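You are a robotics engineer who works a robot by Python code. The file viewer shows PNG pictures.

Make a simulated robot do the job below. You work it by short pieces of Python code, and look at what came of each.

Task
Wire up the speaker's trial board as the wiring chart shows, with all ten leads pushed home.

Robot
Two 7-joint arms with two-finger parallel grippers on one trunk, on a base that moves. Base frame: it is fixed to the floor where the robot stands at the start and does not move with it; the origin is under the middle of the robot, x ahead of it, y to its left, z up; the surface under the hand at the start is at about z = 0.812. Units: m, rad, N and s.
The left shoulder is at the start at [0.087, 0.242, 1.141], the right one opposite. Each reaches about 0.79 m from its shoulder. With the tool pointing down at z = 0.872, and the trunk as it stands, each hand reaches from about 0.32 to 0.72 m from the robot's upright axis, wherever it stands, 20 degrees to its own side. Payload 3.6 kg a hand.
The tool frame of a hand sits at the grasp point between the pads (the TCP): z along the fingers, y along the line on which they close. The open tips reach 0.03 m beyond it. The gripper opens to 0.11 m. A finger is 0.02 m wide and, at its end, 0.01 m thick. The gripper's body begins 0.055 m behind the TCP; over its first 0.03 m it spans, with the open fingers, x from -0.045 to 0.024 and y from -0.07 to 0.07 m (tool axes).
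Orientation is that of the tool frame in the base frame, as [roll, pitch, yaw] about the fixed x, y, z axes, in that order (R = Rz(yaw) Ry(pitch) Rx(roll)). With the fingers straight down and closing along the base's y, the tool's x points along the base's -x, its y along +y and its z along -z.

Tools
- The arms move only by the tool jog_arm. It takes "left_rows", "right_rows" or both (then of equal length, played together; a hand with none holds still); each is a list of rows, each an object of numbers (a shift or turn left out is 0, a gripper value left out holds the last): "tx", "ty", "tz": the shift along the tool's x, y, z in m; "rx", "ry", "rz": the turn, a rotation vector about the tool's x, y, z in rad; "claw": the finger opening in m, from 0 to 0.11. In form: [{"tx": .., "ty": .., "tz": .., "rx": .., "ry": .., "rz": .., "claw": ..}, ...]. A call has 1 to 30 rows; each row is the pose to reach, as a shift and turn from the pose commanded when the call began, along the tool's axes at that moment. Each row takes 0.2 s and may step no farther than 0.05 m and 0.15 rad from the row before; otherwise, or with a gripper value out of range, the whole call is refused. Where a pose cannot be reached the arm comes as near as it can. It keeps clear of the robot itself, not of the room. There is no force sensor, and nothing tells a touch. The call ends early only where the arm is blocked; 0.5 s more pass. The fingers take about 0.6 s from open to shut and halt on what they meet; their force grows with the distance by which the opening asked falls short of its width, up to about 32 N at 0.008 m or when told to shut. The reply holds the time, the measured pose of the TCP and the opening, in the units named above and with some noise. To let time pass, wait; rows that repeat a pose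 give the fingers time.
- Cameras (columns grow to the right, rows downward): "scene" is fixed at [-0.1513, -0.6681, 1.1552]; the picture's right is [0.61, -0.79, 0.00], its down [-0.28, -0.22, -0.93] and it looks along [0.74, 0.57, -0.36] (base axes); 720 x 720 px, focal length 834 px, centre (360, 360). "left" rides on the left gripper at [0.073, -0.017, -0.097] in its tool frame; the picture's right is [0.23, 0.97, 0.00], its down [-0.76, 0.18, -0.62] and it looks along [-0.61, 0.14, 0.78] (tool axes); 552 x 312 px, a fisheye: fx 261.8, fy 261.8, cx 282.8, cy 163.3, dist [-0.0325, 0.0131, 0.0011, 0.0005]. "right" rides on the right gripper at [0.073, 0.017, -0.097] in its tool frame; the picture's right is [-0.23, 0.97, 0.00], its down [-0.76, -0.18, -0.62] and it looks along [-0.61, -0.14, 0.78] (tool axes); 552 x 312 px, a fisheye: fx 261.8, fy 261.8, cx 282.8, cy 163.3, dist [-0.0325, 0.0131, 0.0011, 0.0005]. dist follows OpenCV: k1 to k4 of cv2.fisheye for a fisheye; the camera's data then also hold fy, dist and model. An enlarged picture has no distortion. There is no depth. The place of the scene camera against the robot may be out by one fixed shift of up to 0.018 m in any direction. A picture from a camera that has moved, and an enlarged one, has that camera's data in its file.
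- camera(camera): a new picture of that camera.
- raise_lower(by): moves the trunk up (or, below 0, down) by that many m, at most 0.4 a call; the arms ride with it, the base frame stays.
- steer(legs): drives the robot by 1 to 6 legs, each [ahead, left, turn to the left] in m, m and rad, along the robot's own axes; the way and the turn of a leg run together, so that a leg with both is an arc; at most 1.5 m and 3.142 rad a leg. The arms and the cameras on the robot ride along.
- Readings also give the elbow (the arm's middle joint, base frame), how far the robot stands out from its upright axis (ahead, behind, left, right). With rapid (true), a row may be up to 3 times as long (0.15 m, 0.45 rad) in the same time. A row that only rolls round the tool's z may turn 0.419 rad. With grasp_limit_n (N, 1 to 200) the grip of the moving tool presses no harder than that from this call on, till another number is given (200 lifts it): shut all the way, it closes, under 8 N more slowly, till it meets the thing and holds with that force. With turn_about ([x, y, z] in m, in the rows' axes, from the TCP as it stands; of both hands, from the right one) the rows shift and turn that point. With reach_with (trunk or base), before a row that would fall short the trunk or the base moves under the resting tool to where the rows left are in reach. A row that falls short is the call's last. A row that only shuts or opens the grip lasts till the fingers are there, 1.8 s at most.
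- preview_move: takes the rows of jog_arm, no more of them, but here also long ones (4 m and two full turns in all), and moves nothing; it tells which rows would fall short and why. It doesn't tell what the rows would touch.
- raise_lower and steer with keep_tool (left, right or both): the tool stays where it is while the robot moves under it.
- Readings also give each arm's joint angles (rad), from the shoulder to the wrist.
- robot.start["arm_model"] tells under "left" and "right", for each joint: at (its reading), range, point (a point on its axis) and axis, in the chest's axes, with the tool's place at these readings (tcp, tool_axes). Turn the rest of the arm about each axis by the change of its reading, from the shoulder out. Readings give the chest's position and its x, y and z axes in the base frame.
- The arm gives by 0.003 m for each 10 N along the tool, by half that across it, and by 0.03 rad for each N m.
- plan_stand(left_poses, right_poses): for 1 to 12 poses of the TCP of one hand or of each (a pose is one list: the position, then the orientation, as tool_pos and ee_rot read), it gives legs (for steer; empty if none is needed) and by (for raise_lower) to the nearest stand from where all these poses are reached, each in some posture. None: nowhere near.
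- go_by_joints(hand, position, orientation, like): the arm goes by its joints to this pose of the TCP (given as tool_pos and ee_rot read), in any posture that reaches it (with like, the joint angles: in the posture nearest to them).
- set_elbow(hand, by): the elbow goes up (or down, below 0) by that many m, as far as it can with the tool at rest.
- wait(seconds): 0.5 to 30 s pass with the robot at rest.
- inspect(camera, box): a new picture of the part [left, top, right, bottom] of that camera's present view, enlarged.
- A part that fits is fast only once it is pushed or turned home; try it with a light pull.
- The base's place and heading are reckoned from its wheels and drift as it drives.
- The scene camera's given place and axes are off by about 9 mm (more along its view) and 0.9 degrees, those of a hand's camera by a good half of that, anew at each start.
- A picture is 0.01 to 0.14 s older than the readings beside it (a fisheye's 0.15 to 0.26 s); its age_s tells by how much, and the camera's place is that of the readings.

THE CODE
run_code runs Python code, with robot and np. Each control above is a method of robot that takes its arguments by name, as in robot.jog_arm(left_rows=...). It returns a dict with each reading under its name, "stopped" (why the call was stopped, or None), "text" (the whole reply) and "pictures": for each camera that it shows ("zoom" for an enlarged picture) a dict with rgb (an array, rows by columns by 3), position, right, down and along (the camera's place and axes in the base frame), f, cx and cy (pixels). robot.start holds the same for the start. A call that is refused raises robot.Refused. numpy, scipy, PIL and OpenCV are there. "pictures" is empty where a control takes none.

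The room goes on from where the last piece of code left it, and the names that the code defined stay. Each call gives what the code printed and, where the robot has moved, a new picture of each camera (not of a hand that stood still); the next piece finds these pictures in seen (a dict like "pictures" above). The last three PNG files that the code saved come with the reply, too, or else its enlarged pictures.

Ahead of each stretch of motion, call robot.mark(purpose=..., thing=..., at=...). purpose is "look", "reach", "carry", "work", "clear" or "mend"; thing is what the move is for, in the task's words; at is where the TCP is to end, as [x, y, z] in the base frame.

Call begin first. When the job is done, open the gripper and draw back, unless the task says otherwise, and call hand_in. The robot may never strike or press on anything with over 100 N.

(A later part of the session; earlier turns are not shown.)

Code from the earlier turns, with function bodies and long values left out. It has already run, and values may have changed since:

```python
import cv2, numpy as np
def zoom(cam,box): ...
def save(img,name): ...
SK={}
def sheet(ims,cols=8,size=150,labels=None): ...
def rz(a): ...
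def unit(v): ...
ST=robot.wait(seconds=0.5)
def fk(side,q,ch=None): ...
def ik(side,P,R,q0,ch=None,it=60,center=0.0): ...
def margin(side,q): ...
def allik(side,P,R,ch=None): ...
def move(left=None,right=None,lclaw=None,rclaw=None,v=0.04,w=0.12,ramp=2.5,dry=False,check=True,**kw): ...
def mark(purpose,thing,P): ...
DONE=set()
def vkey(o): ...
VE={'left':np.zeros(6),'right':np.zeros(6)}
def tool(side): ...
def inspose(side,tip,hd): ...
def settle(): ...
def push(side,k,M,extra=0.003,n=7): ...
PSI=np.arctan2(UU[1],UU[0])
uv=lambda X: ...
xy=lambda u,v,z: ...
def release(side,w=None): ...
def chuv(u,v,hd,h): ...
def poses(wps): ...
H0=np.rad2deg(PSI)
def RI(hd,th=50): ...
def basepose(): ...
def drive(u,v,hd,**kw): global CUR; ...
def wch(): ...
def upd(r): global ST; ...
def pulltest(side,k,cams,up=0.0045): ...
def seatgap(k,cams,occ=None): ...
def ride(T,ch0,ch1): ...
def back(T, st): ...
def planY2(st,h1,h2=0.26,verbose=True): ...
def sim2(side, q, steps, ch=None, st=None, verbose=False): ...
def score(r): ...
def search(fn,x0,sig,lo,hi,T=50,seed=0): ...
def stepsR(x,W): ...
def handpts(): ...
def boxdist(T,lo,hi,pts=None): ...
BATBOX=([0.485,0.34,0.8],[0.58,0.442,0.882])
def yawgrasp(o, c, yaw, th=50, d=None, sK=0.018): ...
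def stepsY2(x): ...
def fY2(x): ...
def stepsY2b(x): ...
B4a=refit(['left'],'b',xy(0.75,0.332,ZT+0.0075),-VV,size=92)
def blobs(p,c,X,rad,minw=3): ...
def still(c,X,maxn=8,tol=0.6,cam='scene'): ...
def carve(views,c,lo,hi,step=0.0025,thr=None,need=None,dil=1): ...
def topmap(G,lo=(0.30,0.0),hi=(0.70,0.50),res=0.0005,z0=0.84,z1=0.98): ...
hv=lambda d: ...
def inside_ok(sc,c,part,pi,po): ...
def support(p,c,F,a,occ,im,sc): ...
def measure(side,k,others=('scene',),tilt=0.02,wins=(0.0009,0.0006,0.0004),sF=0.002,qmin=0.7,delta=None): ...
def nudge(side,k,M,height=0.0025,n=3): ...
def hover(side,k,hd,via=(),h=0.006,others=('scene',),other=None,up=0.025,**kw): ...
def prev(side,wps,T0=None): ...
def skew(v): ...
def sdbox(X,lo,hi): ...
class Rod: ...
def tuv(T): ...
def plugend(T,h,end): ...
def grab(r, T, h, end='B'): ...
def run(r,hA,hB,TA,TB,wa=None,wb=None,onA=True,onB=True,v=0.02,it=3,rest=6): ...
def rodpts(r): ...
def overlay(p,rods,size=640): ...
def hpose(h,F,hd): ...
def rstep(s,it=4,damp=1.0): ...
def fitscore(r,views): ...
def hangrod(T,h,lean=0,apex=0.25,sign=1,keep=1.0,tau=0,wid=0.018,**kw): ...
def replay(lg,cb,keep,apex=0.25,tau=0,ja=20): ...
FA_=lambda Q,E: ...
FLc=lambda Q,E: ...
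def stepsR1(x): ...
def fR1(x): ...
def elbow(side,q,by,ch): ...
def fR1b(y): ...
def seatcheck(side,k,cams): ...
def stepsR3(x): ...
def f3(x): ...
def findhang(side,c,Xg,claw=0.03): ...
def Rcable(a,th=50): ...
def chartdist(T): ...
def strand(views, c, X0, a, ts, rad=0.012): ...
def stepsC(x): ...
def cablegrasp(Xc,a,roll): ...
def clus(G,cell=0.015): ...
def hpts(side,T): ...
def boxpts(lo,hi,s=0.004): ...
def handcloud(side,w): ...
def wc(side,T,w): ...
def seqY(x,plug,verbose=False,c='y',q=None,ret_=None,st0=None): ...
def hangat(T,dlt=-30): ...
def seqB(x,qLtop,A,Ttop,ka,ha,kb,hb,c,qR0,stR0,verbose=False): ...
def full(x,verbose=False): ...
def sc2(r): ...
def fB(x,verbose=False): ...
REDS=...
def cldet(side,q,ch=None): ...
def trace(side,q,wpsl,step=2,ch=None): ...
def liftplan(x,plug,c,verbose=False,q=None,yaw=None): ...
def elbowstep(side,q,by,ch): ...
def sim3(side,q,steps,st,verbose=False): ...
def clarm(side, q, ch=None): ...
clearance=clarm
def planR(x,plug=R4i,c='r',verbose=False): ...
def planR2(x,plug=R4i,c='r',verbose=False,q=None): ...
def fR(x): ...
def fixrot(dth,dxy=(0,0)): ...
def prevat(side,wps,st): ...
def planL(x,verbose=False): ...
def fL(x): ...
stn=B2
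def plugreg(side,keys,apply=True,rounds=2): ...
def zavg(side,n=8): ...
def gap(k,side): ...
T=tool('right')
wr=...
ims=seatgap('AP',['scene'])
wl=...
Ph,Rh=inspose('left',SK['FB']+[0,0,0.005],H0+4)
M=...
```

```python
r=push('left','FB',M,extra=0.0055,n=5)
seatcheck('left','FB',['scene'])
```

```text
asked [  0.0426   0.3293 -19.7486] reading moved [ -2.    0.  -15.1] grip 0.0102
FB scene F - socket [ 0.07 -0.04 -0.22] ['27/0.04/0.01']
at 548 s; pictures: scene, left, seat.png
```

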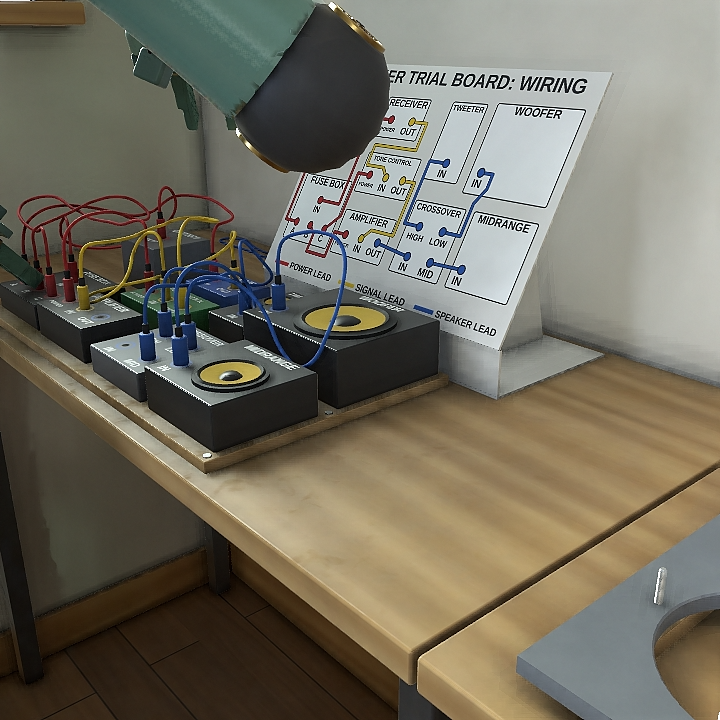

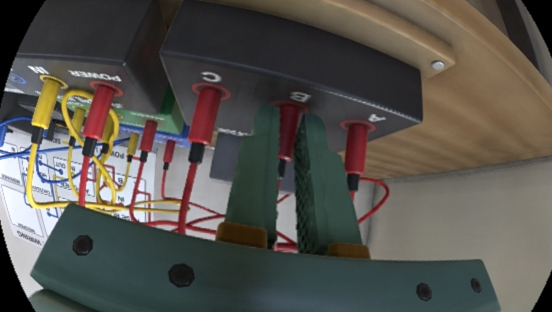

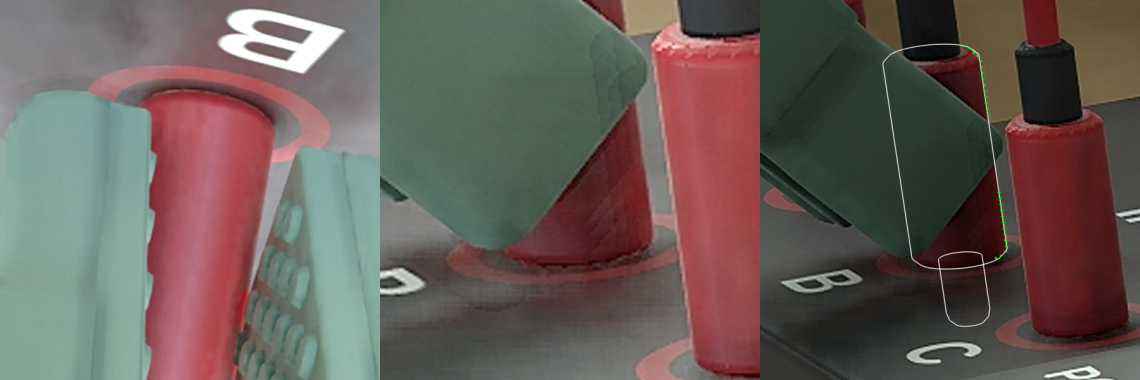

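```python
pulltest('left','FB',['left','scene'],up=0.0058); print(gap('FB','left')[0])
print(BATBOX)
T=tool('left'); qL=np.array(ST['left_joint angles']); qR=np.array(ST['right_joint angles']); ret=[(T[0]-0.045*T[1][:,2],T[1]),(xy(0.298,0.376,1.0),T[1])]
```

```text
reading moved [0.4 0.  0.3]
[ 0.14 -0.08 -0.1 ]
([0.485, 0.34, 0.8], [0.58, 0.442, 0.882])
at 549 s; pictures: scene, seat.png
```

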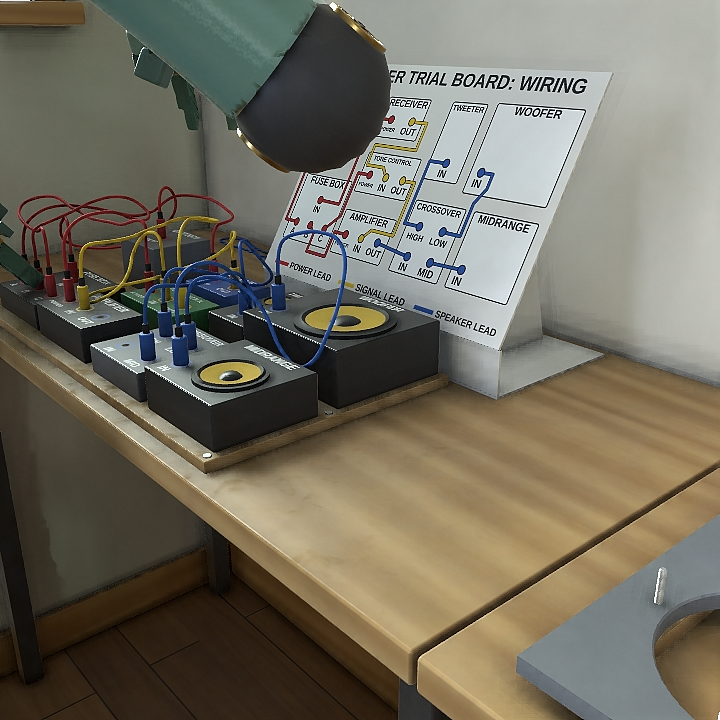

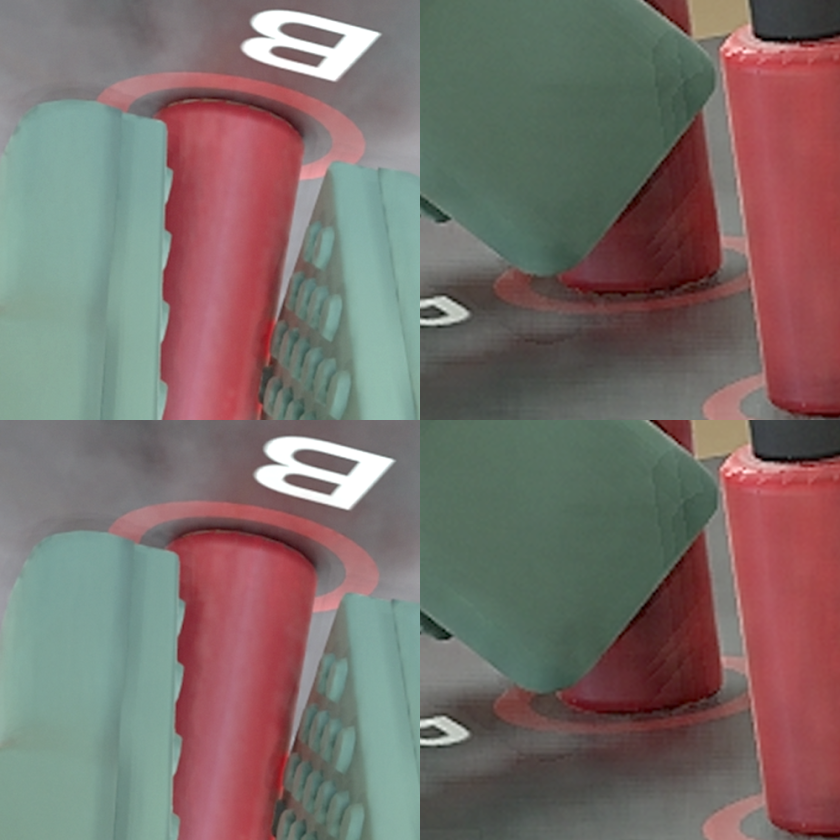

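```python
DONE.add('FB')
ARCH=np.array([xy(*p) for p in [(0.38,0.47,0.955),(0.42,0.47,0.955),(0.45,0.44,0.955),(0.47,0.40,0.965),(0.52,0.38,0.965),(0.55,0.41,0.955),(0.56,0.45,0.92),(0.58,0.36,0.955),(0.59,0.31,0.94),(0.45,0.52,0.88),(0.58,0.44,0.882),(0.58,0.34,0.882),(0.52,0.25,0.95),(0.45,0.3,0.95),(0.36,0.38,0.96)]])
HPTS=np.array([[x,y,z] for x in(-0.05,0.024) for y in(-0.062,0,0.062) for z in(-0.055,-0.11)]+[[0.09,-0.017,-0.11],[0,0.02,0.03],[0,-0.02,0.03],[0,0,-0.02]])
def archcl(side,q,ch):
    p,R,pts,_=fk(side,q,ch); t=np.linspace(0,1,8)[:,None]; S=np.vstack([pts[3]+(pts[5]-pts[3])*t,[pts[5]+R[:,2]*0.06],p+HPTS@R.T]); rad=np.r_[0.065,0.055,0.05,0.045,0.045,0.045,0.055,0.06,0.045,np.full(len(HPTS),0.01)]
    return (np.linalg.norm(S[:,None]-ARCH[None],axis=2).min(1)-rad).min()
def simp(side,q,wps,ch,arch=True):
    o=dict(mg=9,cl=9,ac=9,err=0,q2=0,cd=9)
    for P,R in poses([fk(side,q,ch)[:2]]+list(wps)):
        q,e=ik(side,P,R,q,ch,it=25); o['err']=max(o['err'],e); o['mg']=min(o['mg'],margin(side,q)); o['q2']=max(o['q2'],q[1])
        if side=='left': o['cl']=min(o['cl'],clearance(side,q,ch))
        if arch: o['ac']=min(o['ac'],archcl(side,q,ch)); o['cd']=min(o['cd'],chartdist((P,R)))
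        if e>0.02: break
    o['q']=q; return o
def merge(*os):
    return dict(mg=min(o['mg'] for o in os),cl=min(o['cl'] for o in os),ac=min(o['ac'] for o in os),cd=min(o['cd'] for o in os),err=max(o['err'] for o in os),q2=max(o['q2'] for o in os),q=os[-1]['q'])
def show(n,o): print('%-8s'%n,' '.join('%s %.3f'%(k,o[k]) for k in('mg','cl','ac','cd','err','q2')),np.round(o['q'],2))
def planB4(x,verbose=False):
    A=tuple(x[:4]); (Pg,Rg),_=yawgrasp(B4a,'b',x[4]); W0=(xy(x[5],x[6],1.07+0.18-A[3]),RI(x[7],x[8])); ch0=wch(); chA=chuv(*A)
    o0=simp('left',qL,ret+[W0],ch0,False); q=elbowstep('left',o0['q'],x[9],ch0) if abs(x[9])>0.02 else o0['q']
    win=[(xy(x[10],x[11],1.06),RI(x[12],x[13])),(Pg+xy(x[14],x[15],0.14),Rg),(Pg+[0,0,0.035],Rg)]
    o1=simp('left',q,win,chA); o2=simp('left',o1['q'],[(Pg,Rg)],chA)
    L=[(Pg+xy(-0.008,0.005,0.05),Rg),(Pg+xy(x[16],x[17],0.14),Rg),(xy(x[18],x[19],1.14),RI(x[20],x[21])),(xy(x[22],x[23],1.32),RI(x[24],x[25])),(xy(x[26],x[27],1.47),RI(x[28])),(xy(0.55,0.05,1.475),RI(-65))]
    o3=simp('left',o2['q'],L,chA); d=9
    for T_ in poses(L[2:]):
        if T_[0][2]<1.455:
            U=uv(hangat(T_,-10)); d=min(d,np.linalg.norm(REDS-U[:2],axis=1).min()-0.02,U[1]-0.26,0.81-U[0])
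    if verbose:
        for n,o in(('out',o0),('in',o1),('pick',o2),('lift',o3)): show(n,o)
        print('dangle',d)
    o=merge(o1,o2,o3); o['d']=d; o['q4']=o2['q'][3]; o['cl0']=o0['cl']; o['err']=max(o['err'],o0['err']); return o,dict(A=A,W0=W0,win=win,L=L,Pg=Pg,Rg=Rg)
x0=[0.09,0.13,-24,0.13,20, 0.42,0.38,20,60, 0.0, 0.66,0.38,60,100, -0.03,0.02, -0.03,0.02, 0.69,0.40,70,105, 0.67,0.42,30,75, 0.64,0.42,0]
o,PB=planB4(x0,True)
```

```text
out      mg 0.276 cl 0.046 ac 9.000 cd 9.000 err 0.000 q2 0.914 [ 1.17  0.56 -1.12  1.86  1.43 -2.    1.75]
in       mg 0.171 cl 0.038 ac 0.060 cd 0.022 err 0.000 q2 1.402 [ 0.66  1.   -0.92  0.85  2.68 -1.08  1.73]
pick     mg 0.156 cl 0.041 ac 0.059 cd 0.080 err 0.000 q2 1.004 [ 0.68  0.88 -0.9   0.62  2.71 -1.16  1.64]
lift     mg 0.023 cl 0.037 ac 0.057 cd 0.080 err 0.000 q2 1.416 [ 1.97  0.44 -0.74  1.56  2.49 -2.45  1.41]
dangle 0.06786832831100588
at 549 s; pictures: none, as the robot has not moved
```

```python
lo=[0.06,0.05,-28,0.10,17, 0.36,0.30,-20,48, -0.05, 0.56,0.28,0,60, -0.07,-0.02, -0.07,-0.02, 0.62,0.33,20,70, 0.58,0.33,-20,50, 0.56,0.33,-40]
hi=[0.092,0.135,-12,0.17,20, 0.48,0.46,50,90, 0.14, 0.70,0.48,100,130, 0.0,0.06, 0.0,0.06, 0.73,0.50,100,130, 0.72,0.52,80,110, 0.68,0.55,40]
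sig=[.01,.015,3,.015,1, .03,.03,10,8, .04, .03,.03,10,10, .015,.015,.015,.015, .02,.03,10,10, .02,.03,10,10, .02,.03,10]
def f4(x):
    o,_=planB4(x); return min(o['mg'],0.25)+8*min(o['cl']-0.038,0)+5*min(o['cl0']-0.04,0)+5*min(o['ac']-0.045,0)+5*min(o['cd']-0.06,0)-20*o['err']-0.5*max(o['q2']-1.45,0)+3*min(o['d']-0.05,0)+0.6*min(o['q4']-0.58,0)-0.03*(abs(x[9])>0.02)
x4=search(f4,x0,sig,lo,hi,T=170); o,PB=planB4(x4,True)
```

```text
runs 432 score 0.022 [0.084, 0.124, -24.914, 0.12, 18.618, 0.422, 0.308, 45.564, 71.983, -0.013, 0.589, 0.375, 54.536, 75.583, 0.0, 0.001, -0.014, 0.046, 0.711, 0.387, 57.49, 88.755, 0.695, 0.444, 79.547, 87.232, 0.651, 0.42, -40.0]
out      mg 0.270 cl 0.048 ac 9.000 cd 9.000 err 0.000 q2 0.912 [ 1.29  0.27 -1.18  1.63  1.86 -2.44  2.53]
in       mg 0.068 cl 0.040 ac 0.050 cd 0.062 err 0.000 q2 1.501 [ 0.69  1.03 -0.94  0.82  2.74 -1.13  1.72]
pick     mg 0.104 cl 0.040 ac 0.062 cd 0.080 err 0.000 q2 1.033 [ 0.71  0.9  -0.93  0.59  2.76 -1.22  1.63]
lift     mg 0.052 cl 0.040 ac 0.060 cd 0.080 err 0.000 q2 1.386 [ 2.23  0.61 -1.13  1.53  2.49 -2.04  1.1 ]
dangle 0.062130301310087566
at 549 s; pictures: none, as the robot has not moved
```

```python
Q,E,m=allik('left',PB['Pg'],PB['Rg'],chuv(*PB['A']))
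for sgn in(-1,1):
    k=np.where(Q[:,5]*sgn>0)[0]; k=k[np.argsort(Q[k,2])][::7]
    for i in k: print(np.round(Q[i],2),'mg %.2f'%m[i],np.round(uv(E[i]),2),'arch %.3f'%archcl('left',Q[i],chuv(*PB['A'])),'cl %.3f'%clearance('left',Q[i],chuv(*PB['A'])))
    print()
```

```text
[ 1.22  0.85 -2.55  0.59 -2.09 -1.22  1.21] mg 0.02 [0.5  0.44 1.15] arch 0.065 cl 0.040
[ 1.11  0.92 -2.1   0.59 -2.53 -1.15  1.3 ] mg 0.34 [0.49 0.46 1.14] arch 0.065 cl 0.040
[ 0.71  0.9  -0.93  0.59  2.76 -1.22  1.63] mg 0.10 [0.46 0.47 1.1 ] arch 0.064 cl 0.040
[ 0.61  0.83 -0.5   0.59  2.41 -1.32  1.74] mg 0.45 [0.45 0.46 1.08] arch 0.055 cl 0.040
[ 0.56  0.73 -0.12  0.59  2.1  -1.46  1.83] mg 0.56 [0.44 0.45 1.07] arch 0.044 cl 0.040
[ 0.57  0.63  0.23  0.59  1.81 -1.6   1.87] mg 0.56 [0.44 0.43 1.06] arch 0.032 cl 0.040
[ 0.62  0.53  0.56  0.59  1.52 -1.73  1.88] mg 0.56 [0.44 0.41 1.05] arch 0.021 cl 0.040
[ 0.69  0.45  0.87  0.59  1.23 -1.84  1.86] mg 0.56 [0.45 0.39 1.05] arch 0.016 cl 0.040
[ 0.79  0.4   1.18  0.59  0.92 -1.91  1.8 ] mg 0.56 [0.46 0.37 1.06] arch 0.018 cl 0.040
[ 0.9   0.38  1.49  0.59  0.58 -1.93  1.7 ] mg 0.56 [0.48 0.36 1.07] arch 0.025 cl 0.040
[ 1.01  0.39  1.81  0.59  0.21 -1.9   1.57] mg 0.56 [0.49 0.36 1.09] arch 0.036 cl 0.040
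[ 1.11  0.42  2.12  0.59 -0.18 -1.81  1.44] mg 0.45 [0.5  0.36 1.11] arch 0.049 cl 0.040
[ 1.2   0.49  2.43  0.59 -0.57 -1.7   1.32] mg 0.13 [0.51 0.37 1.12] arch 0.060 cl 0.040

[ 1.22  0.85 -2.55  0.59  0.38  1.22 -2.6 ] mg 0.02 [0.5  0.44 1.15] arch 0.065 cl 0.040
[ 1.11  0.92 -2.1   0.59 -0.01  1.15 -2.47] mg 0.46 [0.49 0.46 1.14] arch 0.065 cl 0.040
[ 0.94  0.95 -1.62  0.59 -0.43  1.14 -2.33] mg 0.56 [0.47 0.47 1.13] arch 0.065 cl 0.040
[ 0.77  0.93 -1.13  0.59 -0.86  1.18 -2.22] mg 0.56 [0.46 0.47 1.11] arch 0.065 cl 0.040
[ 0.64  0.86 -0.68  0.59 -1.29  1.27 -2.15] mg 0.56 [0.45 0.47 1.09] arch 0.059 cl 0.040
[ 0.58  0.77 -0.28  0.59 -1.71  1.4  -2.14] mg 0.56 [0.44 0.46 1.07] arch 0.049 cl 0.040
[ 0.56  0.67  0.08  0.59 -2.11  1.54 -2.19] mg 0.56 [0.44 0.44 1.06] arch 0.037 cl 0.040
[ 0.59  0.57  0.42  0.59 -2.51  1.68 -2.27] mg 0.35 [0.44 0.42 1.05] arch 0.025 cl 0.040
[ 0.79  0.4   1.18  0.59  2.82  1.91 -2.58] mg 0.04 [0.46 0.37 1.06] arch 0.018 cl 0.040
[ 0.9   0.38  1.49  0.59  2.46  1.93 -2.7 ] mg 0.30 [0.48 0.36 1.07] arch 0.025 cl 0.040
[ 1.01  0.39  1.81  0.59  2.13  1.9  -2.79] mg 0.21 [0.49 0.36 1.09] arch 0.036 cl 0.040
[ 1.11  0.42  2.12  0.59  1.83  1.81 -2.84] mg 0.16 [0.5  0.36 1.11] arch 0.049 cl 0.040
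[ 1.2   0.49  2.43  0.59  1.54  1.7  -2.86] mg 0.13 [0.51 0.37 1.12] arch 0.060 cl 0.040
at 549 s; pictures: none, as the robot has not moved
```

```python
lo[9]=-0.14; x0=x4.copy(); x0[9]=-0.05; x0[24]=40; x0[28]=-20; x0[7]=25
o,PB=planB4(x0,True)
def tr2(side,q,wps,ch,step=3):
    for i,(P,R) in enumerate(poses([fk(side,q,ch)[:2]]+list(wps))):
        q,e=ik(side,P,R,q,ch,it=25)
        if i%step==0: print(np.round(uv(P),2),np.round(q,2),'mg %.2f'%margin(side,q))
    return q
o,PB=planB4(x4); q=simp('left',qL,ret+[PB['W0']],wch(),False)['q']; q=elbowstep('left',q,-0.05,wch()); q=tr2('left',q,PB['win']+[(PB['Pg'],PB['Rg'])],chuv(*PB['A'])); q=tr2('left',q,PB['L'],chuv(*PB['A']))
```

```text
out      mg 0.274 cl 0.048 ac 9.000 cd 9.000 err 0.000 q2 0.912 [ 1.28  0.34 -1.17  1.7   1.76 -2.25  2.06]
in       mg 0.186 cl 0.040 ac 0.049 cd 0.061 err 0.000 q2 1.479 [ 0.56  0.97 -0.61  0.82  2.5  -1.23  1.83]
pick     mg 0.363 cl 0.040 ac 0.057 cd 0.080 err 0.000 q2 0.965 [ 0.63  0.85 -0.61  0.59  2.5  -1.29  1.72]
lift     mg 0.030 cl 0.040 ac 0.057 cd 0.080 err 0.000 q2 1.335 [ 2.12  0.55 -0.95  1.53  2.49 -2.22  1.22]
dangle 0.06170801509876245
[ 0.57 -0.03  1.05] [ 1.11  0.17 -0.93  1.63  1.94 -2.84  2.7 ] mg 0.02
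[0.58 0.05 1.06] [ 1.16  0.43 -1.03  1.84  2.1  -2.76  2.91] mg 0.09
[0.58 0.13 1.06] [ 1.23  0.73 -1.13  2.04  2.11 -2.55  2.96] mg 0.04
[0.58 0.22 1.06] [ 1.19  1.01 -1.09  2.16  2.09 -2.41  2.96] mg 0.04
[0.6  0.3  1.05] [ 1.02  1.27 -0.93  2.15  2.01 -2.17  2.82] mg 0.18
[0.62 0.35 1.04] [ 0.89  1.44 -0.85  2.02  1.97 -1.84  2.63] mg 0.37
[0.64 0.37 1.03] [ 0.82  1.49 -0.84  1.85  2.02 -1.56  2.48] mg 0.52
[0.67 0.37 1.01] [ 0.77  1.47 -0.85  1.67  2.13 -1.36  2.34] mg 0.66
[0.7  0.37 0.99] [ 0.72  1.41 -0.84  1.49  2.3  -1.21  2.2 ] mg 0.56
[0.73 0.37 0.98] [ 0.67  1.31 -0.81  1.29  2.51 -1.14  2.07] mg 0.36
[0.74 0.37 0.9 ] [ 0.61  1.11 -0.78  0.99  2.61 -1.14  1.87] mg 0.25
[0.74 0.36 0.83] [ 0.67  0.88 -0.77  0.59  2.63 -1.25  1.68] mg 0.23
[0.74 0.36 0.83] [ 0.67  0.88 -0.77  0.59  2.63 -1.25  1.68] mg 0.23
[0.73 0.38 0.9 ] [ 0.56  1.14 -0.75  1.01  2.65 -1.14  1.84] mg 0.21
[0.73 0.41 0.98] [ 0.6   1.34 -0.75  1.19  2.65 -1.24  1.98] mg 0.22
[0.72 0.4  1.02] [ 0.78  1.36 -0.77  1.28  2.44 -1.45  2.15] mg 0.42
[0.72 0.4  1.06] [ 0.96  1.33 -0.79  1.35  2.31 -1.74  2.3 ] mg 0.55
[0.72 0.39 1.1 ] [ 1.14  1.28 -0.83  1.41  2.28 -2.06  2.43] mg 0.57
[0.71 0.4  1.16] [ 1.41  1.23 -0.95  1.44  2.43 -2.5   2.69] mg 0.31
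[0.7  0.42 1.25] [ 1.99  1.23 -1.45  1.34  2.74 -2.76  2.97] mg 0.03
[0.69 0.44 1.33] [ 2.61  1.13 -2.08  1.23  2.82 -2.66  2.77] mg 0.04
[0.69 0.44 1.35] [ 2.62  1.17 -1.96  1.31  2.77 -2.7   2.6 ] mg 0.09
[0.68 0.44 1.37] [ 2.59  1.21 -1.82  1.38  2.72 -2.71  2.39] mg 0.14
[0.67 0.43 1.39] [ 2.54  1.24 -1.67  1.43  2.68 -2.69  2.16] mg 0.17
[0.67 0.43 1.41] [ 2.49  1.26 -1.52  1.45  2.65 -2.67  1.89] mg 0.20
[0.66 0.43 1.43] [ 2.44  1.27 -1.39  1.44  2.64 -2.63  1.62] mg 0.23
[0.66 0.42 1.44] [ 2.4   1.26 -1.28  1.43  2.66 -2.6   1.38] mg 0.20
[0.64 0.37 1.46] [ 2.36  1.22 -1.2   1.46  2.71 -2.54  1.2 ] mg 0.15
[0.62 0.29 1.47] [ 2.3   1.11 -1.13  1.55  2.71 -2.41  1.13] mg 0.15
[0.59 0.21 1.47] [ 2.25  0.96 -1.1   1.61  2.65 -2.28  1.15] mg 0.21
[0.57 0.12 1.47] [ 2.21  0.77 -1.08  1.6   2.57 -2.17  1.16] mg 0.29
[0.55 0.05 1.48] [ 2.19  0.59 -1.07  1.53  2.49 -2.1   1.14] mg 0.38
at 549 s; pictures: none, as the robot has not moved
```

```python
def RR(hd,th,roll): return RI(hd,th)@rz(np.deg2rad(roll))
print(np.round(uv(RR(-70,40,90)[:,0]),2),np.round(uv(RR(-70,40,-90)[:,0]),2)); SG=1 if uv(RR(-70,40,90)[:,0])[0]<0 else -1
def planB4(x,verbose=False):
    A=tuple(x[:4]); (Pg,Rg),_=yawgrasp(B4a,'b',x[4]); W0=(xy(x[5],x[6],1.07+0.18-A[3]),RI(x[7],x[8])); ch0=wch(); chA=chuv(*A)
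    o0=simp('left',qL,ret+[W0],ch0,False); q=elbowstep('left',o0['q'],x[9],ch0) if abs(x[9])>0.02 else o0['q']
    win=[(xy(x[10],x[11],1.06),RR(x[12],x[13],SG*x[14])),(Pg+xy(x[15],x[16],0.14),Rg),(Pg+[0,0,0.035],Rg)]
    o1=simp('left',q,win,chA); o2=simp('left',o1['q'],[(Pg,Rg)],chA)
    L=[(Pg+xy(-0.008,0.005,0.05),Rg),(Pg+xy(x[17],x[18],0.12),Rg),(xy(x[19],x[20],1.14),RR(x[21],x[22],SG*x[23])),(xy(x[24],x[25],1.32),RR(x[26],x[27],SG*x[28])),(xy(x[29],x[30],1.47),RI(x[31])),(xy(0.54,0.04,1.475),RI(-70))]
    o3=simp('left',o2['q'],L,chA); d=9
    for T_ in poses(L[2:]):
        if T_[0][2]<1.455:
            a=T_[1]@[0.643,0,0.766]; z=T_[1][:,2]; hz=unit(z*[1,1,0]); w=max(0,-a[2]); U=uv(T_[0]+0.04*z-0.06*a+0.06*w*hz-0.04*(1-w)*a); d=min(d,np.linalg.norm(REDS-U[:2],axis=1).min()-0.02,U[1]-0.26,0.81-U[0])
    if verbose:
        for n,o in(('out',o0),('in',o1),('pick',o2),('lift',o3)): show(n,o)
        print('dangle',d)
    o=merge(o1,o2,o3); o['d']=d; o['q4']=o2['q'][3]; o['cl0']=o0['cl']; o['err']=max(o['err'],o0['err']); o['mgs']=[o1['mg'],o2['mg'],o3['mg']]; return o,dict(A=A,W0=W0,win=win,L=L,Pg=Pg,Rg=Rg)
x0=[0.086,0.124,-25,0.12,19, 0.42,0.31,10,60, -0.04, 0.62,0.36,-55,55,100, -0.01,0.01, -0.014,0.04, 0.70,0.41,-60,45,110, 0.69,0.43,-50,45,30, 0.65,0.42,-45]
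lo=[0.06,0.05,-28,0.10,17, 0.36,0.28,-20,48, -0.12, 0.56,0.28,-90,30,40, -0.07,-0.02, -0.07,-0.02, 0.62,0.33,-90,25,40, 0.58,0.33,-90,25,0, 0.56,0.33,-70]
hi=[0.092,0.135,-12,0.17,20, 0.48,0.46,50,90, 0.12, 0.70,0.48,0,85,170, 0.0,0.06, 0.0,0.06, 0.73,0.50,0,85,170, 0.72,0.52,10,85,100, 0.68,0.55,10]
sig=[.01,.015,3,.015,1, .03,.03,10,8, .03, .03,.03,10,8,15, .015,.015,.015,.015, .02,.03,10,8,15, .02,.03,10,8,15, .02,.03,10]
o,PB=planB4(x0,True)
def f4(x):
    o,_=planB4(x); return 0.6*min(o['mg'],0.3)+0.4*np.mean(np.minimum(o['mgs'],0.3))+8*min(o['cl']-0.038,0)+5*min(o['cl0']-0.04,0)+5*min(o['ac']-0.045,0)+5*min(o['cd']-0.06,0)-20*o['err']-0.5*max(o['q2']-1.5,0)+3*min(o['d']-0.05,0)+0.6*min(o['q4']-0.58,0)-0.04*(abs(x[9])>0.02)
x4=search(f4,x0,sig,lo,hi,T=170); o,PB=planB4(x4,True)
```

```text
[ 0.94  0.34 -0.  ] [-0.94 -0.34 -0.  ]
out      mg 0.269 cl 0.047 ac 9.000 cd 9.000 err 0.000 q2 0.913 [ 1.19  0.44 -1.15  1.89  1.46 -2.03  1.72]
in       mg 0.263 cl 0.024 ac 0.059 cd 0.044 err 0.000 q2 1.378 [ 0.45  0.86 -0.23  0.86  2.22 -1.36  1.96]
pick     mg 0.605 cl 0.040 ac 0.048 cd 0.080 err 0.000 q2 0.857 [ 0.54  0.77 -0.23  0.64  2.2  -1.39  1.82]
lift     mg 0.028 cl 0.025 ac 0.048 cd 0.080 err 0.000 q2 2.530 [-0.39  2.53  1.22  1.53  2.77 -1.47  0.55]
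dangle 0.053372325284800404
runs 532 score 0.011 [0.088, 0.128, -19.936, 0.117, 20.0, 0.466, 0.28, 17.606, 85.952, -0.033, 0.566, 0.349, -62.253, 55.224, 84.229, -0.055, -0.019, -0.027, 0.032, 0.701, 0.423, -78.902, 25.0, 141.301, 0.618, 0.362, -17.241, 81.667, 16.412, 0.598, 0.398, -29.356]
out      mg 0.281 cl 0.049 ac 9.000 cd 9.000 err 0.000 q2 0.911 [ 1.41  0.13 -1.2   1.22  1.96 -2.2   1.73]
in       mg 0.334 cl 0.040 ac 0.038 cd 0.061 err 0.000 q2 1.087 [ 0.58  0.69 -0.11  0.81  1.99 -1.48  2.04]
pick     mg 0.546 cl 0.041 ac 0.038 cd 0.080 err 0.000 q2 0.688 [ 0.66  0.62 -0.11  0.58  1.96 -1.46  1.87]
lift     mg 0.020 cl 0.041 ac 0.037 cd 0.080 err 0.000 q2 1.243 [ 2.15  0.44 -1.01  1.43  2.47 -2.08  1.03]
dangle 0.06041957283386362
at 549 s; pictures: none, as the robot has not moved
```

```python
chA=chuv(*PB['A']); q=simp('left',qL,ret+[PB['W0']],wch(),False)['q']; q=elbowstep('left',q,x4[9],wch()); q=simp('left',q,PB['win']+[(PB['Pg'],PB['Rg'])],chA)['q']; qP=q.copy(); q=tr2('left',q,PB['L'],chA,2)
```

```text
[0.74 0.36 0.83] [ 0.66  0.62 -0.11  0.58  1.96 -1.46  1.87] mg 0.55
[0.73 0.37 0.87] [ 0.52  0.72 -0.09  0.9   2.   -1.48  2.09] mg 0.86
[0.72 0.39 0.93] [ 0.41  0.84 -0.05  1.14  2.09 -1.52  2.26] mg 0.74
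[0.71 0.4  0.98] [ 0.35  0.93  0.03  1.26  2.2  -1.57  2.24] mg 0.66
[0.71 0.41 1.02] [ 0.34  0.96  0.1   1.3   2.3  -1.65  2.14] mg 0.56
[0.71 0.41 1.07] [ 0.37  1.    0.15  1.32  2.4  -1.74  2.06] mg 0.46
[0.7  0.42 1.11] [ 0.43  1.04  0.15  1.32  2.5  -1.85  2.  ] mg 0.36
[0.69 0.42 1.14] [ 0.53  1.09  0.1   1.34  2.58 -1.96  1.97] mg 0.28
[0.68 0.41 1.17] [ 0.66  1.14  0.01  1.36  2.63 -2.07  1.97] mg 0.23
[0.68 0.4  1.19] [ 0.81  1.18 -0.12  1.41  2.67 -2.19  2.  ] mg 0.20
[0.67 0.4  1.22] [ 0.99  1.19 -0.26  1.45  2.71 -2.33  2.06] mg 0.15
[0.66 0.39 1.24] [ 1.17  1.19 -0.41  1.5   2.78 -2.48  2.13] mg 0.08
[0.65 0.38 1.26] [ 1.44  1.22 -0.69  1.54  2.83 -2.55  2.13] mg 0.03
[0.64 0.38 1.28] [ 1.84  1.24 -1.13  1.58  2.84 -2.51  2.03] mg 0.02
[0.63 0.37 1.3 ] [ 2.18  1.22 -1.49  1.62  2.84 -2.49  1.92] mg 0.02
[0.62 0.37 1.33] [ 2.36  1.19 -1.6   1.65  2.84 -2.52  1.85] mg 0.02
[0.61 0.37 1.37] [ 2.42  1.19 -1.56  1.67  2.84 -2.57  1.76] mg 0.03
[0.61 0.38 1.4 ] [ 2.44  1.2  -1.45  1.66  2.8  -2.58  1.63] mg 0.06
[0.6  0.38 1.44] [ 2.42  1.19 -1.33  1.64  2.76 -2.53  1.48] mg 0.10
[0.59 0.35 1.46] [ 2.38  1.13 -1.22  1.64  2.72 -2.45  1.35] mg 0.14
[0.58 0.29 1.47] [ 2.33  1.03 -1.15  1.66  2.68 -2.34  1.28] mg 0.18
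[0.57 0.23 1.47] [ 2.28  0.92 -1.11  1.66  2.64 -2.26  1.24] mg 0.22
[0.56 0.17 1.47] [ 2.23  0.78 -1.07  1.63  2.6  -2.18  1.2 ] mg 0.27
[0.55 0.11 1.47] [ 2.19  0.64 -1.04  1.56  2.54 -2.13  1.13] mg 0.32
[0.54 0.05 1.47] [ 2.16  0.48 -1.02  1.47  2.48 -2.08  1.05] mg 0.38
at 549 s; pictures: none, as the robot has not moved
```

```python
Pg,Rg=PB['Pg'],PB['Rg']
def dangle(Ls):
    d=9
    for T_ in poses(Ls):
        if T_[0][2]<1.455:
            a=T_[1]@[0.643,0,0.766]; z=T_[1][:,2]; hz=unit(z*[1,1,0]); w=max(0,-a[2]); U=uv(T_[0]+0.04*z-0.06*a+0.06*w*hz-0.04*(1-w)*a); d=min(d,np.linalg.norm(REDS-U[:2],axis=1).min()-0.02,U[1]-0.26,0.81-U[0])
    return d
def lift4(x,q,Pg,Rg,A,verbose=False):
    chA=chuv(*A); h2=x[0]; ch2=chuv(*A[:3],h2); dz=h2-A[3]
    L1=[(Pg+xy(-0.008,0.005,0.05),Rg),(Pg+xy(x[1],x[2],0.11),Rg),(xy(x[3],x[4],x[5]),RR(x[6],x[7],SG*x[8]))]
    o1=simp('left',q,L1,chA); q1=elbowstep('left',o1['q'],x[9],chA) if x[9]>0.02 else o1['q']
    Tm=(L1[-1][0]+[0,0,dz],L1[-1][1]); q1,e=ik('left',*Tm,q1,ch2)
    L2=[(xy(x[10],x[11],1.33),RR(x[12],x[13],SG*x[14])),(xy(x[15],x[16],1.47),RI(x[17])),(xy(0.54,0.04,1.475),RI(-70))]
    o2=simp('left',q1,L2,ch2); o=merge(o1,o2); o['d']=dangle([L1[-1],Tm]+L2); o['mgs']=[o1['mg'],o2['mg']]
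    if verbose: show('L1',o1); print(np.round(q1,2)); show('L2',o2); print(o['d'])
    return o,L1,L2
def f5(x):
    o,_,_=lift4(x,qP,Pg,Rg,PB['A']); return 0.6*min(o['mg'],0.3)+0.4*np.mean(np.minimum(o['mgs'],0.3))+8*min(o['cl']-0.038,0)+5*min(o['ac']-0.037,0)+5*min(o['cd']-0.06,0)-20*o['err']-0.5*max(o['q2']-1.5,0)+3*min(o['d']-0.05,0)-0.05*(x[9]>0.02)
x0=[0.22,-0.025,0.03, 0.67,0.42,1.06,-50,55,60, 0.12, 0.66,0.42,-35,60,10, 0.62,0.41,-30]
lo=[0.16,-0.07,-0.02, 0.6,0.34,1.02,-90,25,0, 0, 0.58,0.33,-90,30,0, 0.56,0.33,-70]; hi=[0.27,0,0.06, 0.73,0.52,1.2,10,85,170, 0.2, 0.72,0.52,10,85,100, 0.68,0.55,10]
sig=[.02,.015,.015, .02,.03,.03,10,8,15, .04, .02,.03,10,8,15, .02,.03,10]
x5=search(f5,x0,sig,lo,hi,T=110); o,L1,L2=lift4(x5,qP,Pg,Rg,PB['A'],True)
```

```text
runs 599 score 0.298 [0.267, -0.0, 0.06, 0.634, 0.409, 1.02, -74.878, 77.495, 99.997, 0.012, 0.671, 0.33, -4.83, 54.387, 17.188, 0.676, 0.459, -16.874]
L1       mg 0.547 cl 0.039 ac 0.037 cd 0.080 err 0.000 q2 1.149 [ 0.35  1.15 -0.09  1.79  2.03 -2.05  1.74]
[ 0.39  1.11 -0.17  1.72  2.02 -2.08  1.74]
L2       mg 0.436 cl 0.070 ac 0.186 cd 0.111 err 0.000 q2 1.154 [ 1.44  0.35 -0.59  1.85  2.2  -2.39  1.28]
0.05104304212737787
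at 549 s; pictures: none, as the robot has not moved
```

```python
for e in (0.0,):
    x=x4.copy(); x[9]=e; o,PB=planB4(x,True); chA=chuv(*PB['A'])
    q=simp('left',qL,ret+[PB['W0']],wch(),False)['q']; q=simp('left',q,PB['win']+[(PB['Pg'],PB['Rg'])],chA)['q']; o,L1,L2=lift4(x5,q,PB['Pg'],PB['Rg'],PB['A'],True)
for t in np.linspace(0,1,6):
    s=np.array(stn)+(np.array(PB['A'][:3]+(0.18,))-np.array(stn))*t; Tl=ride(PB['W0'],wch(),chuv(*s)); Tr=ride(tool('right'),wch(),chuv(*s)); print(np.round(uv(Tl[0]),2),'%.3f'%chartdist((Tl[0]-[0,0,0.063],Tl[1])),np.round(uv(Tr[0]),2))
wl=ret+[PB['W0']]; print(prev('left',wl)); trace('left',qL,[wl],step=2)
```

```text
out      mg 0.281 cl 0.049 ac 9.000 cd 9.000 err 0.000 q2 0.911 [ 1.41  0.13 -1.2   1.22  1.96 -2.2   1.73]
in       mg 0.334 cl 0.008 ac 0.039 cd 0.061 err 0.000 q2 1.645 [ 0.72  0.89 -0.78  0.81  2.47 -1.18  1.86]
pick     mg 0.370 cl 0.041 ac 0.056 cd 0.080 err 0.000 q2 0.895 [ 0.75  0.78 -0.76  0.58  2.49 -1.25  1.74]
lift     mg 0.020 cl 0.017 ac 0.056 cd 0.080 err 0.000 q2 1.383 [ 2.15  0.44 -1.01  1.43  2.47 -2.08  1.03]
dangle 0.06041957283386362
L1       mg 0.310 cl 0.017 ac 0.056 cd 0.080 err 0.000 q2 1.422 [ 0.8   1.42 -0.79  1.79  2.06 -1.61  1.57]
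[ 0.79  1.36 -0.82  1.72  2.05 -1.66  1.58]
L2       mg 0.502 cl 0.085 ac 0.186 cd 0.111 err 0.000 q2 1.372 [ 1.55  0.47 -0.77  1.85  2.15 -2.11  1.13]
0.05104304212737787
[0.47 0.28 1.13] 0.194 [0.44 0.07 1.09]
[0.51 0.22 1.13] 0.155 [0.45 0.02 1.09]
[0.55 0.16 1.13] 0.124 [ 0.46 -0.03  1.09]
[0.58 0.1  1.13] 0.099 [ 0.47 -0.08  1.09]
[0.6  0.03 1.13] 0.081 [ 0.46 -0.13  1.09]
[ 0.6  -0.03  1.13] 0.074 [ 0.44 -0.17  1.09]
every row is in reach
[0.325 0.377 0.882] 0.084 sill 0 [-0.01  0.54  1.12] mg 0.66
[0.298 0.376 0.916] 0.065 sill 0 [-0.03  0.56  1.14] mg 0.47
[0.299 0.375 0.975] 0.049 sill 0 [-0.03  0.57  1.16] mg 0.31
[0.328 0.359 1.023] 0.058 sill 0 [0.03 0.56 1.16] mg 0.32
[0.37  0.335 1.057] 0.087 sill 0 [0.1  0.53 1.18] mg 0.51
[0.413 0.311 1.091] 0.124 sill 0 [0.16 0.5  1.21] mg 0.79
[0.456 0.287 1.124] 0.18 sill 0 [0.2  0.44 1.25] mg 0.59
--
at 549 s; pictures: scene
```

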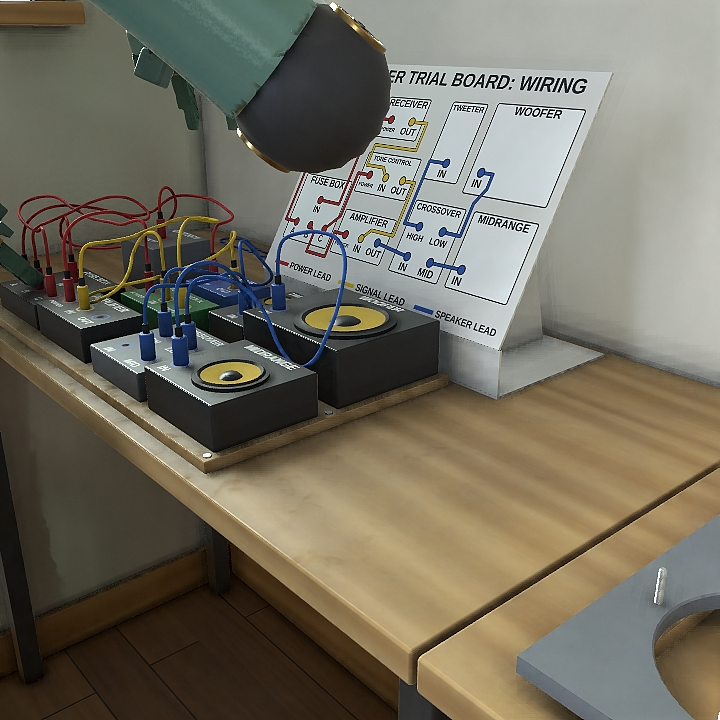

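```python
mark('clear','red lead, fuse B end',wl[-1][0]); release('left'); VE['left']*=0
r=move(left=wl,lclaw=([0,0.3,0.7,1],[0.021,0.021,0.03,0.03]),v=0.035,ramp=(2.5,3))
if r and not r['stopped']:
    ims=seatgap('FB',['scene']); save(sheet([zoom('scene',[0,130,260,390])['rgb']]+ims,2,700),'v.png')
    A4=PB['A']; mark('reach','last blue speaker lead',PB['Pg']); r=drive(*A4[:3]); print(r['stopped'])
    r=upd(robot.raise_lower(by=float(A4[3]-0.18))); print(r['stopped']); settle(); stn=A4
    print(uv(tool('left')[0]),uv(tool('right')[0]),ST['left_joint angles'],wch()[0]-chuv(*A4)[0])
```

```text
left grip 0.0213
left P [0.5135 0.181  1.1327] z [ 0.0695  0.0094 -0.9975] grip 0.0291 q [1.421, 0.136, -1.227, 1.225, 1.972, -2.183, 1.733] elb [0.2888, 0.3892, 1.2649]
   err mm [-0.346   1.5767 -0.0835] rot mrad [ 2.2844  0.7224 -1.0952]
FB scene F - socket [ 0.15 -0.08 -0.21] ['79/0.04/-0.08']
leg [0.1214 0.0621] -0.6968487753889541 now [0.0918 0.1321 0.    ] -20.563213958552243
None
None
[ 0.6058 -0.0254  1.0692] [ 0.4472 -0.1659  1.029 ] [1.63, 0.197, -1.518, 1.306, 2.082, -1.915, 1.679] [ 0.0072  0.0034 -0.0014]
at 557 s; pictures: scene, right, left, v.png
```

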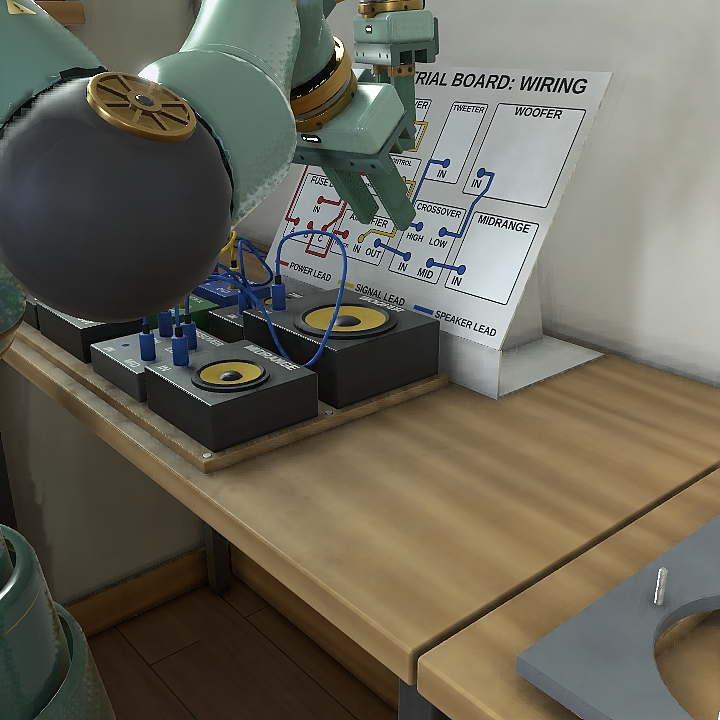

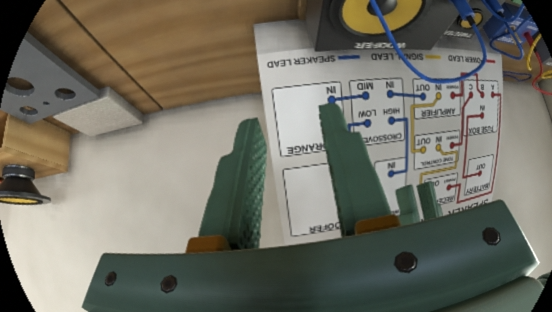

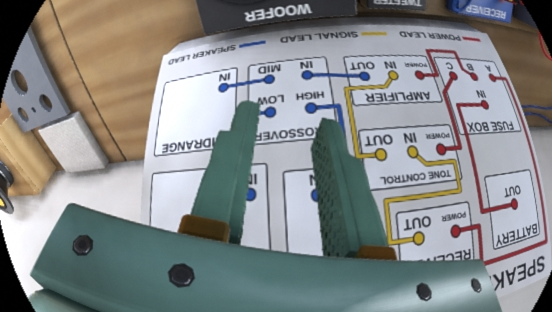

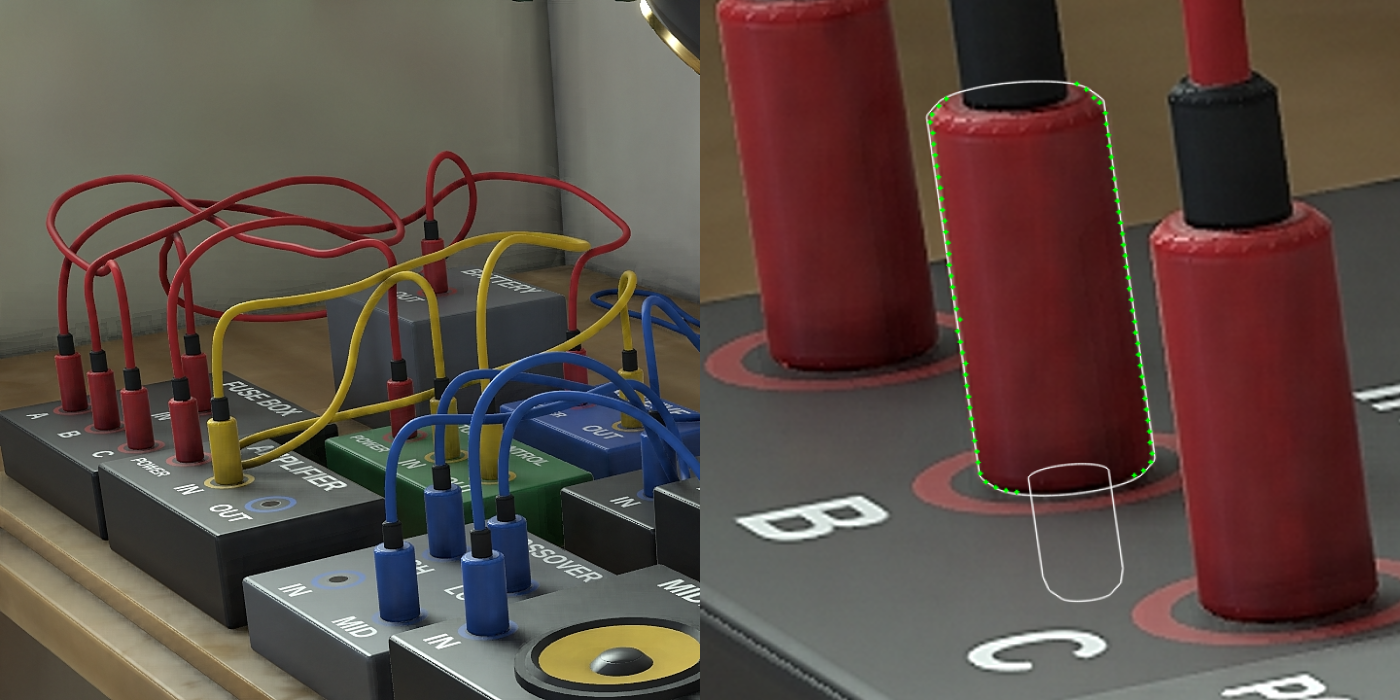

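```python
fixrot(-0.017); A_,B_=plugreg('right',['RO','RP','TW','WO','BAT'],apply=False)
P,psi=basepose(); stn=(uv(P)[0],uv(P)[1],np.rad2deg(psi-PSI),A4[3]); print(stn)
qL=np.array(ST['left_joint angles']); chA=wch()
for e in (0,-0.03,-0.05,-0.07,-0.09):
    q=elbowstep('left',qL,e,chA); o1=simp('left',q,PB['win'],chA); o2=simp('left',o1['q'],[(PB['Pg'],PB['Rg'])],chA); o3,L1,L2=lift4(x5,o2['q'],PB['Pg'],PB['Rg'],stn)
    print(e,np.round(q,2)); show('in',o1); show('pick',o2); show('lift',o3)
```

```text
RO [ 4.6  4.7 -0. ] ['23/0.17']
RP [ 4.1  4.5 -0. ] ['60/0.23']
WO [ 3.1  2.5 -0. ] ['59/0.12']
(np.float64(0.09163312213733335), np.float64(0.13209362608190311), np.float64(-19.568547460185503), np.float64(0.11721736551264424))
0 [ 1.63  0.2  -1.52  1.31  2.08 -1.92  1.68]
in       mg 0.046 cl 0.006 ac 0.039 cd 0.063 err 0.000 q2 1.619 [ 0.91  0.99 -1.28  0.88  2.82 -1.01  1.7 ]
pick     mg 0.021 cl 0.041 ac 0.059 cd 0.080 err 0.000 q2 0.986 [ 0.86  0.87 -1.22  0.68  2.84 -1.08  1.62]
lift     mg 0.021 cl 0.018 ac 0.055 cd 0.078 err 0.000 q2 1.448 [ 1.72  0.57 -1.02  1.85  2.13 -1.82  1.01]
-0.03 [ 1.52  0.18 -1.34  1.31  2.02 -2.09  1.75]
in       mg 0.203 cl 0.005 ac 0.039 cd 0.063 err 0.000 q2 1.626 [ 0.81  0.96 -1.07  0.88  2.66 -1.06  1.78]
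pick     mg 0.167 cl 0.041 ac 0.059 cd 0.080 err 0.000 q2 0.963 [ 0.8   0.85 -1.04  0.68  2.69 -1.12  1.68]
lift     mg 0.159 cl 0.015 ac 0.055 cd 0.078 err 0.000 q2 1.439 [ 1.64  0.52 -0.9   1.85  2.13 -1.94  1.07]
-0.05 [ 1.44  0.16 -1.22  1.31  1.99 -2.21  1.8 ]
in       mg 0.305 cl 0.002 ac 0.039 cd 0.063 err 0.000 q2 1.640 [ 0.71  0.92 -0.81  0.88  2.47 -1.13  1.87]
pick     mg 0.372 cl 0.041 ac 0.059 cd 0.080 err 0.000 q2 0.916 [ 0.72  0.81 -0.79  0.68  2.49 -1.19  1.76]
lift     mg 0.313 cl 0.013 ac 0.055 cd 0.078 err 0.000 q2 1.415 [ 1.55  0.46 -0.78  1.85  2.14 -2.1   1.14]
-0.07 [ 1.37  0.13 -1.1   1.31  1.97 -2.35  1.85]
in       mg 0.305 cl -0.004 ac 0.039 cd 0.063 err 0.000 q2 1.734 [ 0.6   0.82 -0.46  0.88  2.23 -1.27  1.99]
pick     mg 0.636 cl 0.041 ac 0.049 cd 0.080 err 0.000 q2 0.821 [ 0.65  0.73 -0.45  0.68  2.22 -1.3   1.85]
lift     mg 0.490 cl 0.015 ac 0.050 cd 0.078 err 0.000 q2 1.339 [ 1.49  0.39 -0.68  1.85  2.16 -2.25  1.22]
-0.09 [ 1.29  0.08 -0.97  1.31  1.95 -2.51  1.92]
in       mg 0.305 cl 0.041 ac 0.026 cd 0.063 err 0.000 q2 1.009 [ 0.54  0.65 -0.02  0.88  1.91 -1.52  2.09]
pick     mg 0.646 cl 0.041 ac 0.026 cd 0.080 err 0.000 q2 0.645 [ 0.61  0.59 -0.02  0.68  1.88 -1.49  1.93]
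lift     mg 0.369 cl 0.044 ac 0.027 cd 0.078 err 0.000 q2 1.109 [ 1.42  0.3  -0.57  1.85  2.21 -2.45  1.32]
at 557 s; pictures: fit.png
```

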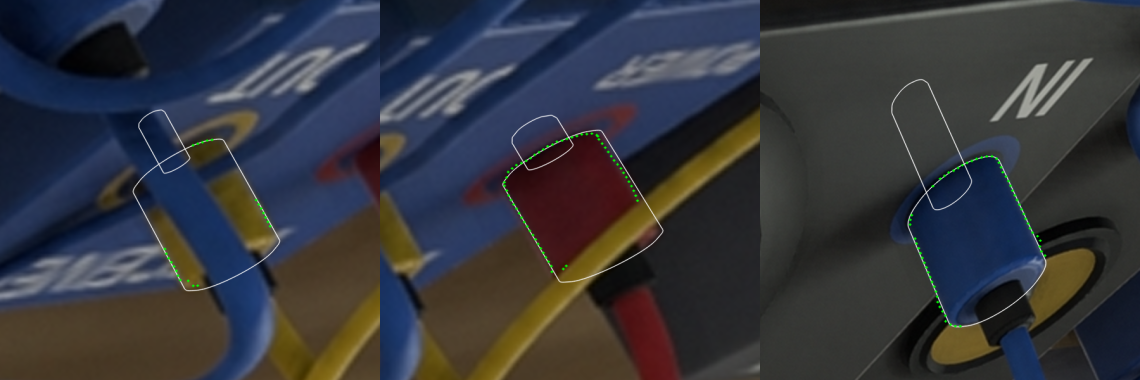

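```python
fixrot(0.002,(0.0035,0.0022)); chA=wch(); Pg,Rg=yawgrasp(B4a,'b',20)[0]
def in4(x,e,verbose=False):
    q=QE[e]; win=[(xy(x[0],x[1],x[2]),RR(x[3],x[4],SG*x[5])),(xy(x[6],x[7],x[8]),RR(x[9],x[10],SG*x[11])),(Pg+xy(x[12],x[13],0.12),Rg),(Pg+[0,0,0.035],Rg)]
    o1=simp('left',q,win,chA); o2=simp('left',o1['q'],[(Pg,Rg)],chA)
    if verbose: show('in',o1); show('pick',o2)
    return merge(o1,o2),win
QE={e:elbowstep('left',qL,e,chA) for e in(0,-0.03,-0.04,-0.055,-0.07)}
def s6(o): return min(o['mg'],0.3)+8*min(o['cl']-0.04,0)+5*min(o['ac']-0.045,0)+5*min(o['cd']-0.055,0)-20*o['err']-0.5*max(o['q2']-1.35,0)
x0=[0.62,0.22,1.08,-30,75,20, 0.66,0.38,1.04,-65,55,110, -0.02,0.01]
lo=[0.56,0.1,1.05,-80,45,-20, 0.6,0.32,1.02,-90,30,40, -0.06,-0.02]; hi=[0.68,0.32,1.15,20,100,100, 0.73,0.46,1.12,-20,85,170, 0,0.05]; sig=[.02,.03,.02,10,8,15, .02,.02,.02,10,8,15, .015,.015]
x6=search(lambda x:min(s6(in4(x,e)[0]) for e in(-0.04,-0.07)),x0,sig,lo,hi,T=130)
for e in QE: print(e); o,win=in4(x6,e,True)
```

```text
runs 382 score 0.299 [0.568, 0.216, 1.148, -80.0, 62.453, 82.987, 0.69, 0.41, 1.034, -65.477, 85.0, 105.038, 0.0, 0.011]
0
in       mg 0.027 cl 0.041 ac 0.060 cd 0.058 err 0.000 q2 1.313 [ 0.92  0.98 -1.29  0.85  2.83 -1.03  1.69]
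pick     mg 0.026 cl 0.041 ac 0.059 cd 0.080 err 0.000 q2 0.978 [ 0.86  0.85 -1.2   0.64  2.84 -1.12  1.63]
-0.03
in       mg 0.250 cl 0.041 ac 0.060 cd 0.058 err 0.000 q2 1.288 [ 0.79  0.94 -0.99  0.85  2.61 -1.1   1.8 ]
pick     mg 0.219 cl 0.041 ac 0.059 cd 0.080 err 0.000 q2 0.943 [ 0.79  0.82 -0.96  0.64  2.64 -1.16  1.7 ]
-0.04
in       mg 0.335 cl 0.041 ac 0.060 cd 0.058 err 0.000 q2 1.274 [ 0.74  0.92 -0.87  0.85  2.53 -1.13  1.84]
pick     mg 0.311 cl 0.041 ac 0.059 cd 0.080 err 0.000 q2 0.923 [ 0.76  0.81 -0.85  0.64  2.55 -1.19  1.73]
-0.055
in       mg 0.449 cl 0.041 ac 0.060 cd 0.058 err 0.000 q2 1.242 [ 0.67  0.88 -0.68  0.85  2.39 -1.2   1.91]
pick     mg 0.463 cl 0.041 ac 0.054 cd 0.080 err 0.000 q2 0.879 [ 0.71  0.77 -0.66  0.64  2.4  -1.25  1.78]
-0.07
in       mg 0.449 cl 0.041 ac 0.060 cd 0.058 err 0.000 q2 1.192 [ 0.61  0.82 -0.46  0.85  2.23 -1.29  1.97]
pick     mg 0.604 cl 0.041 ac 0.049 cd 0.080 err 0.000 q2 0.816 [ 0.67  0.72 -0.45  0.64  2.23 -1.32  1.83]
at 557 s; pictures: none, as the robot has not moved
```

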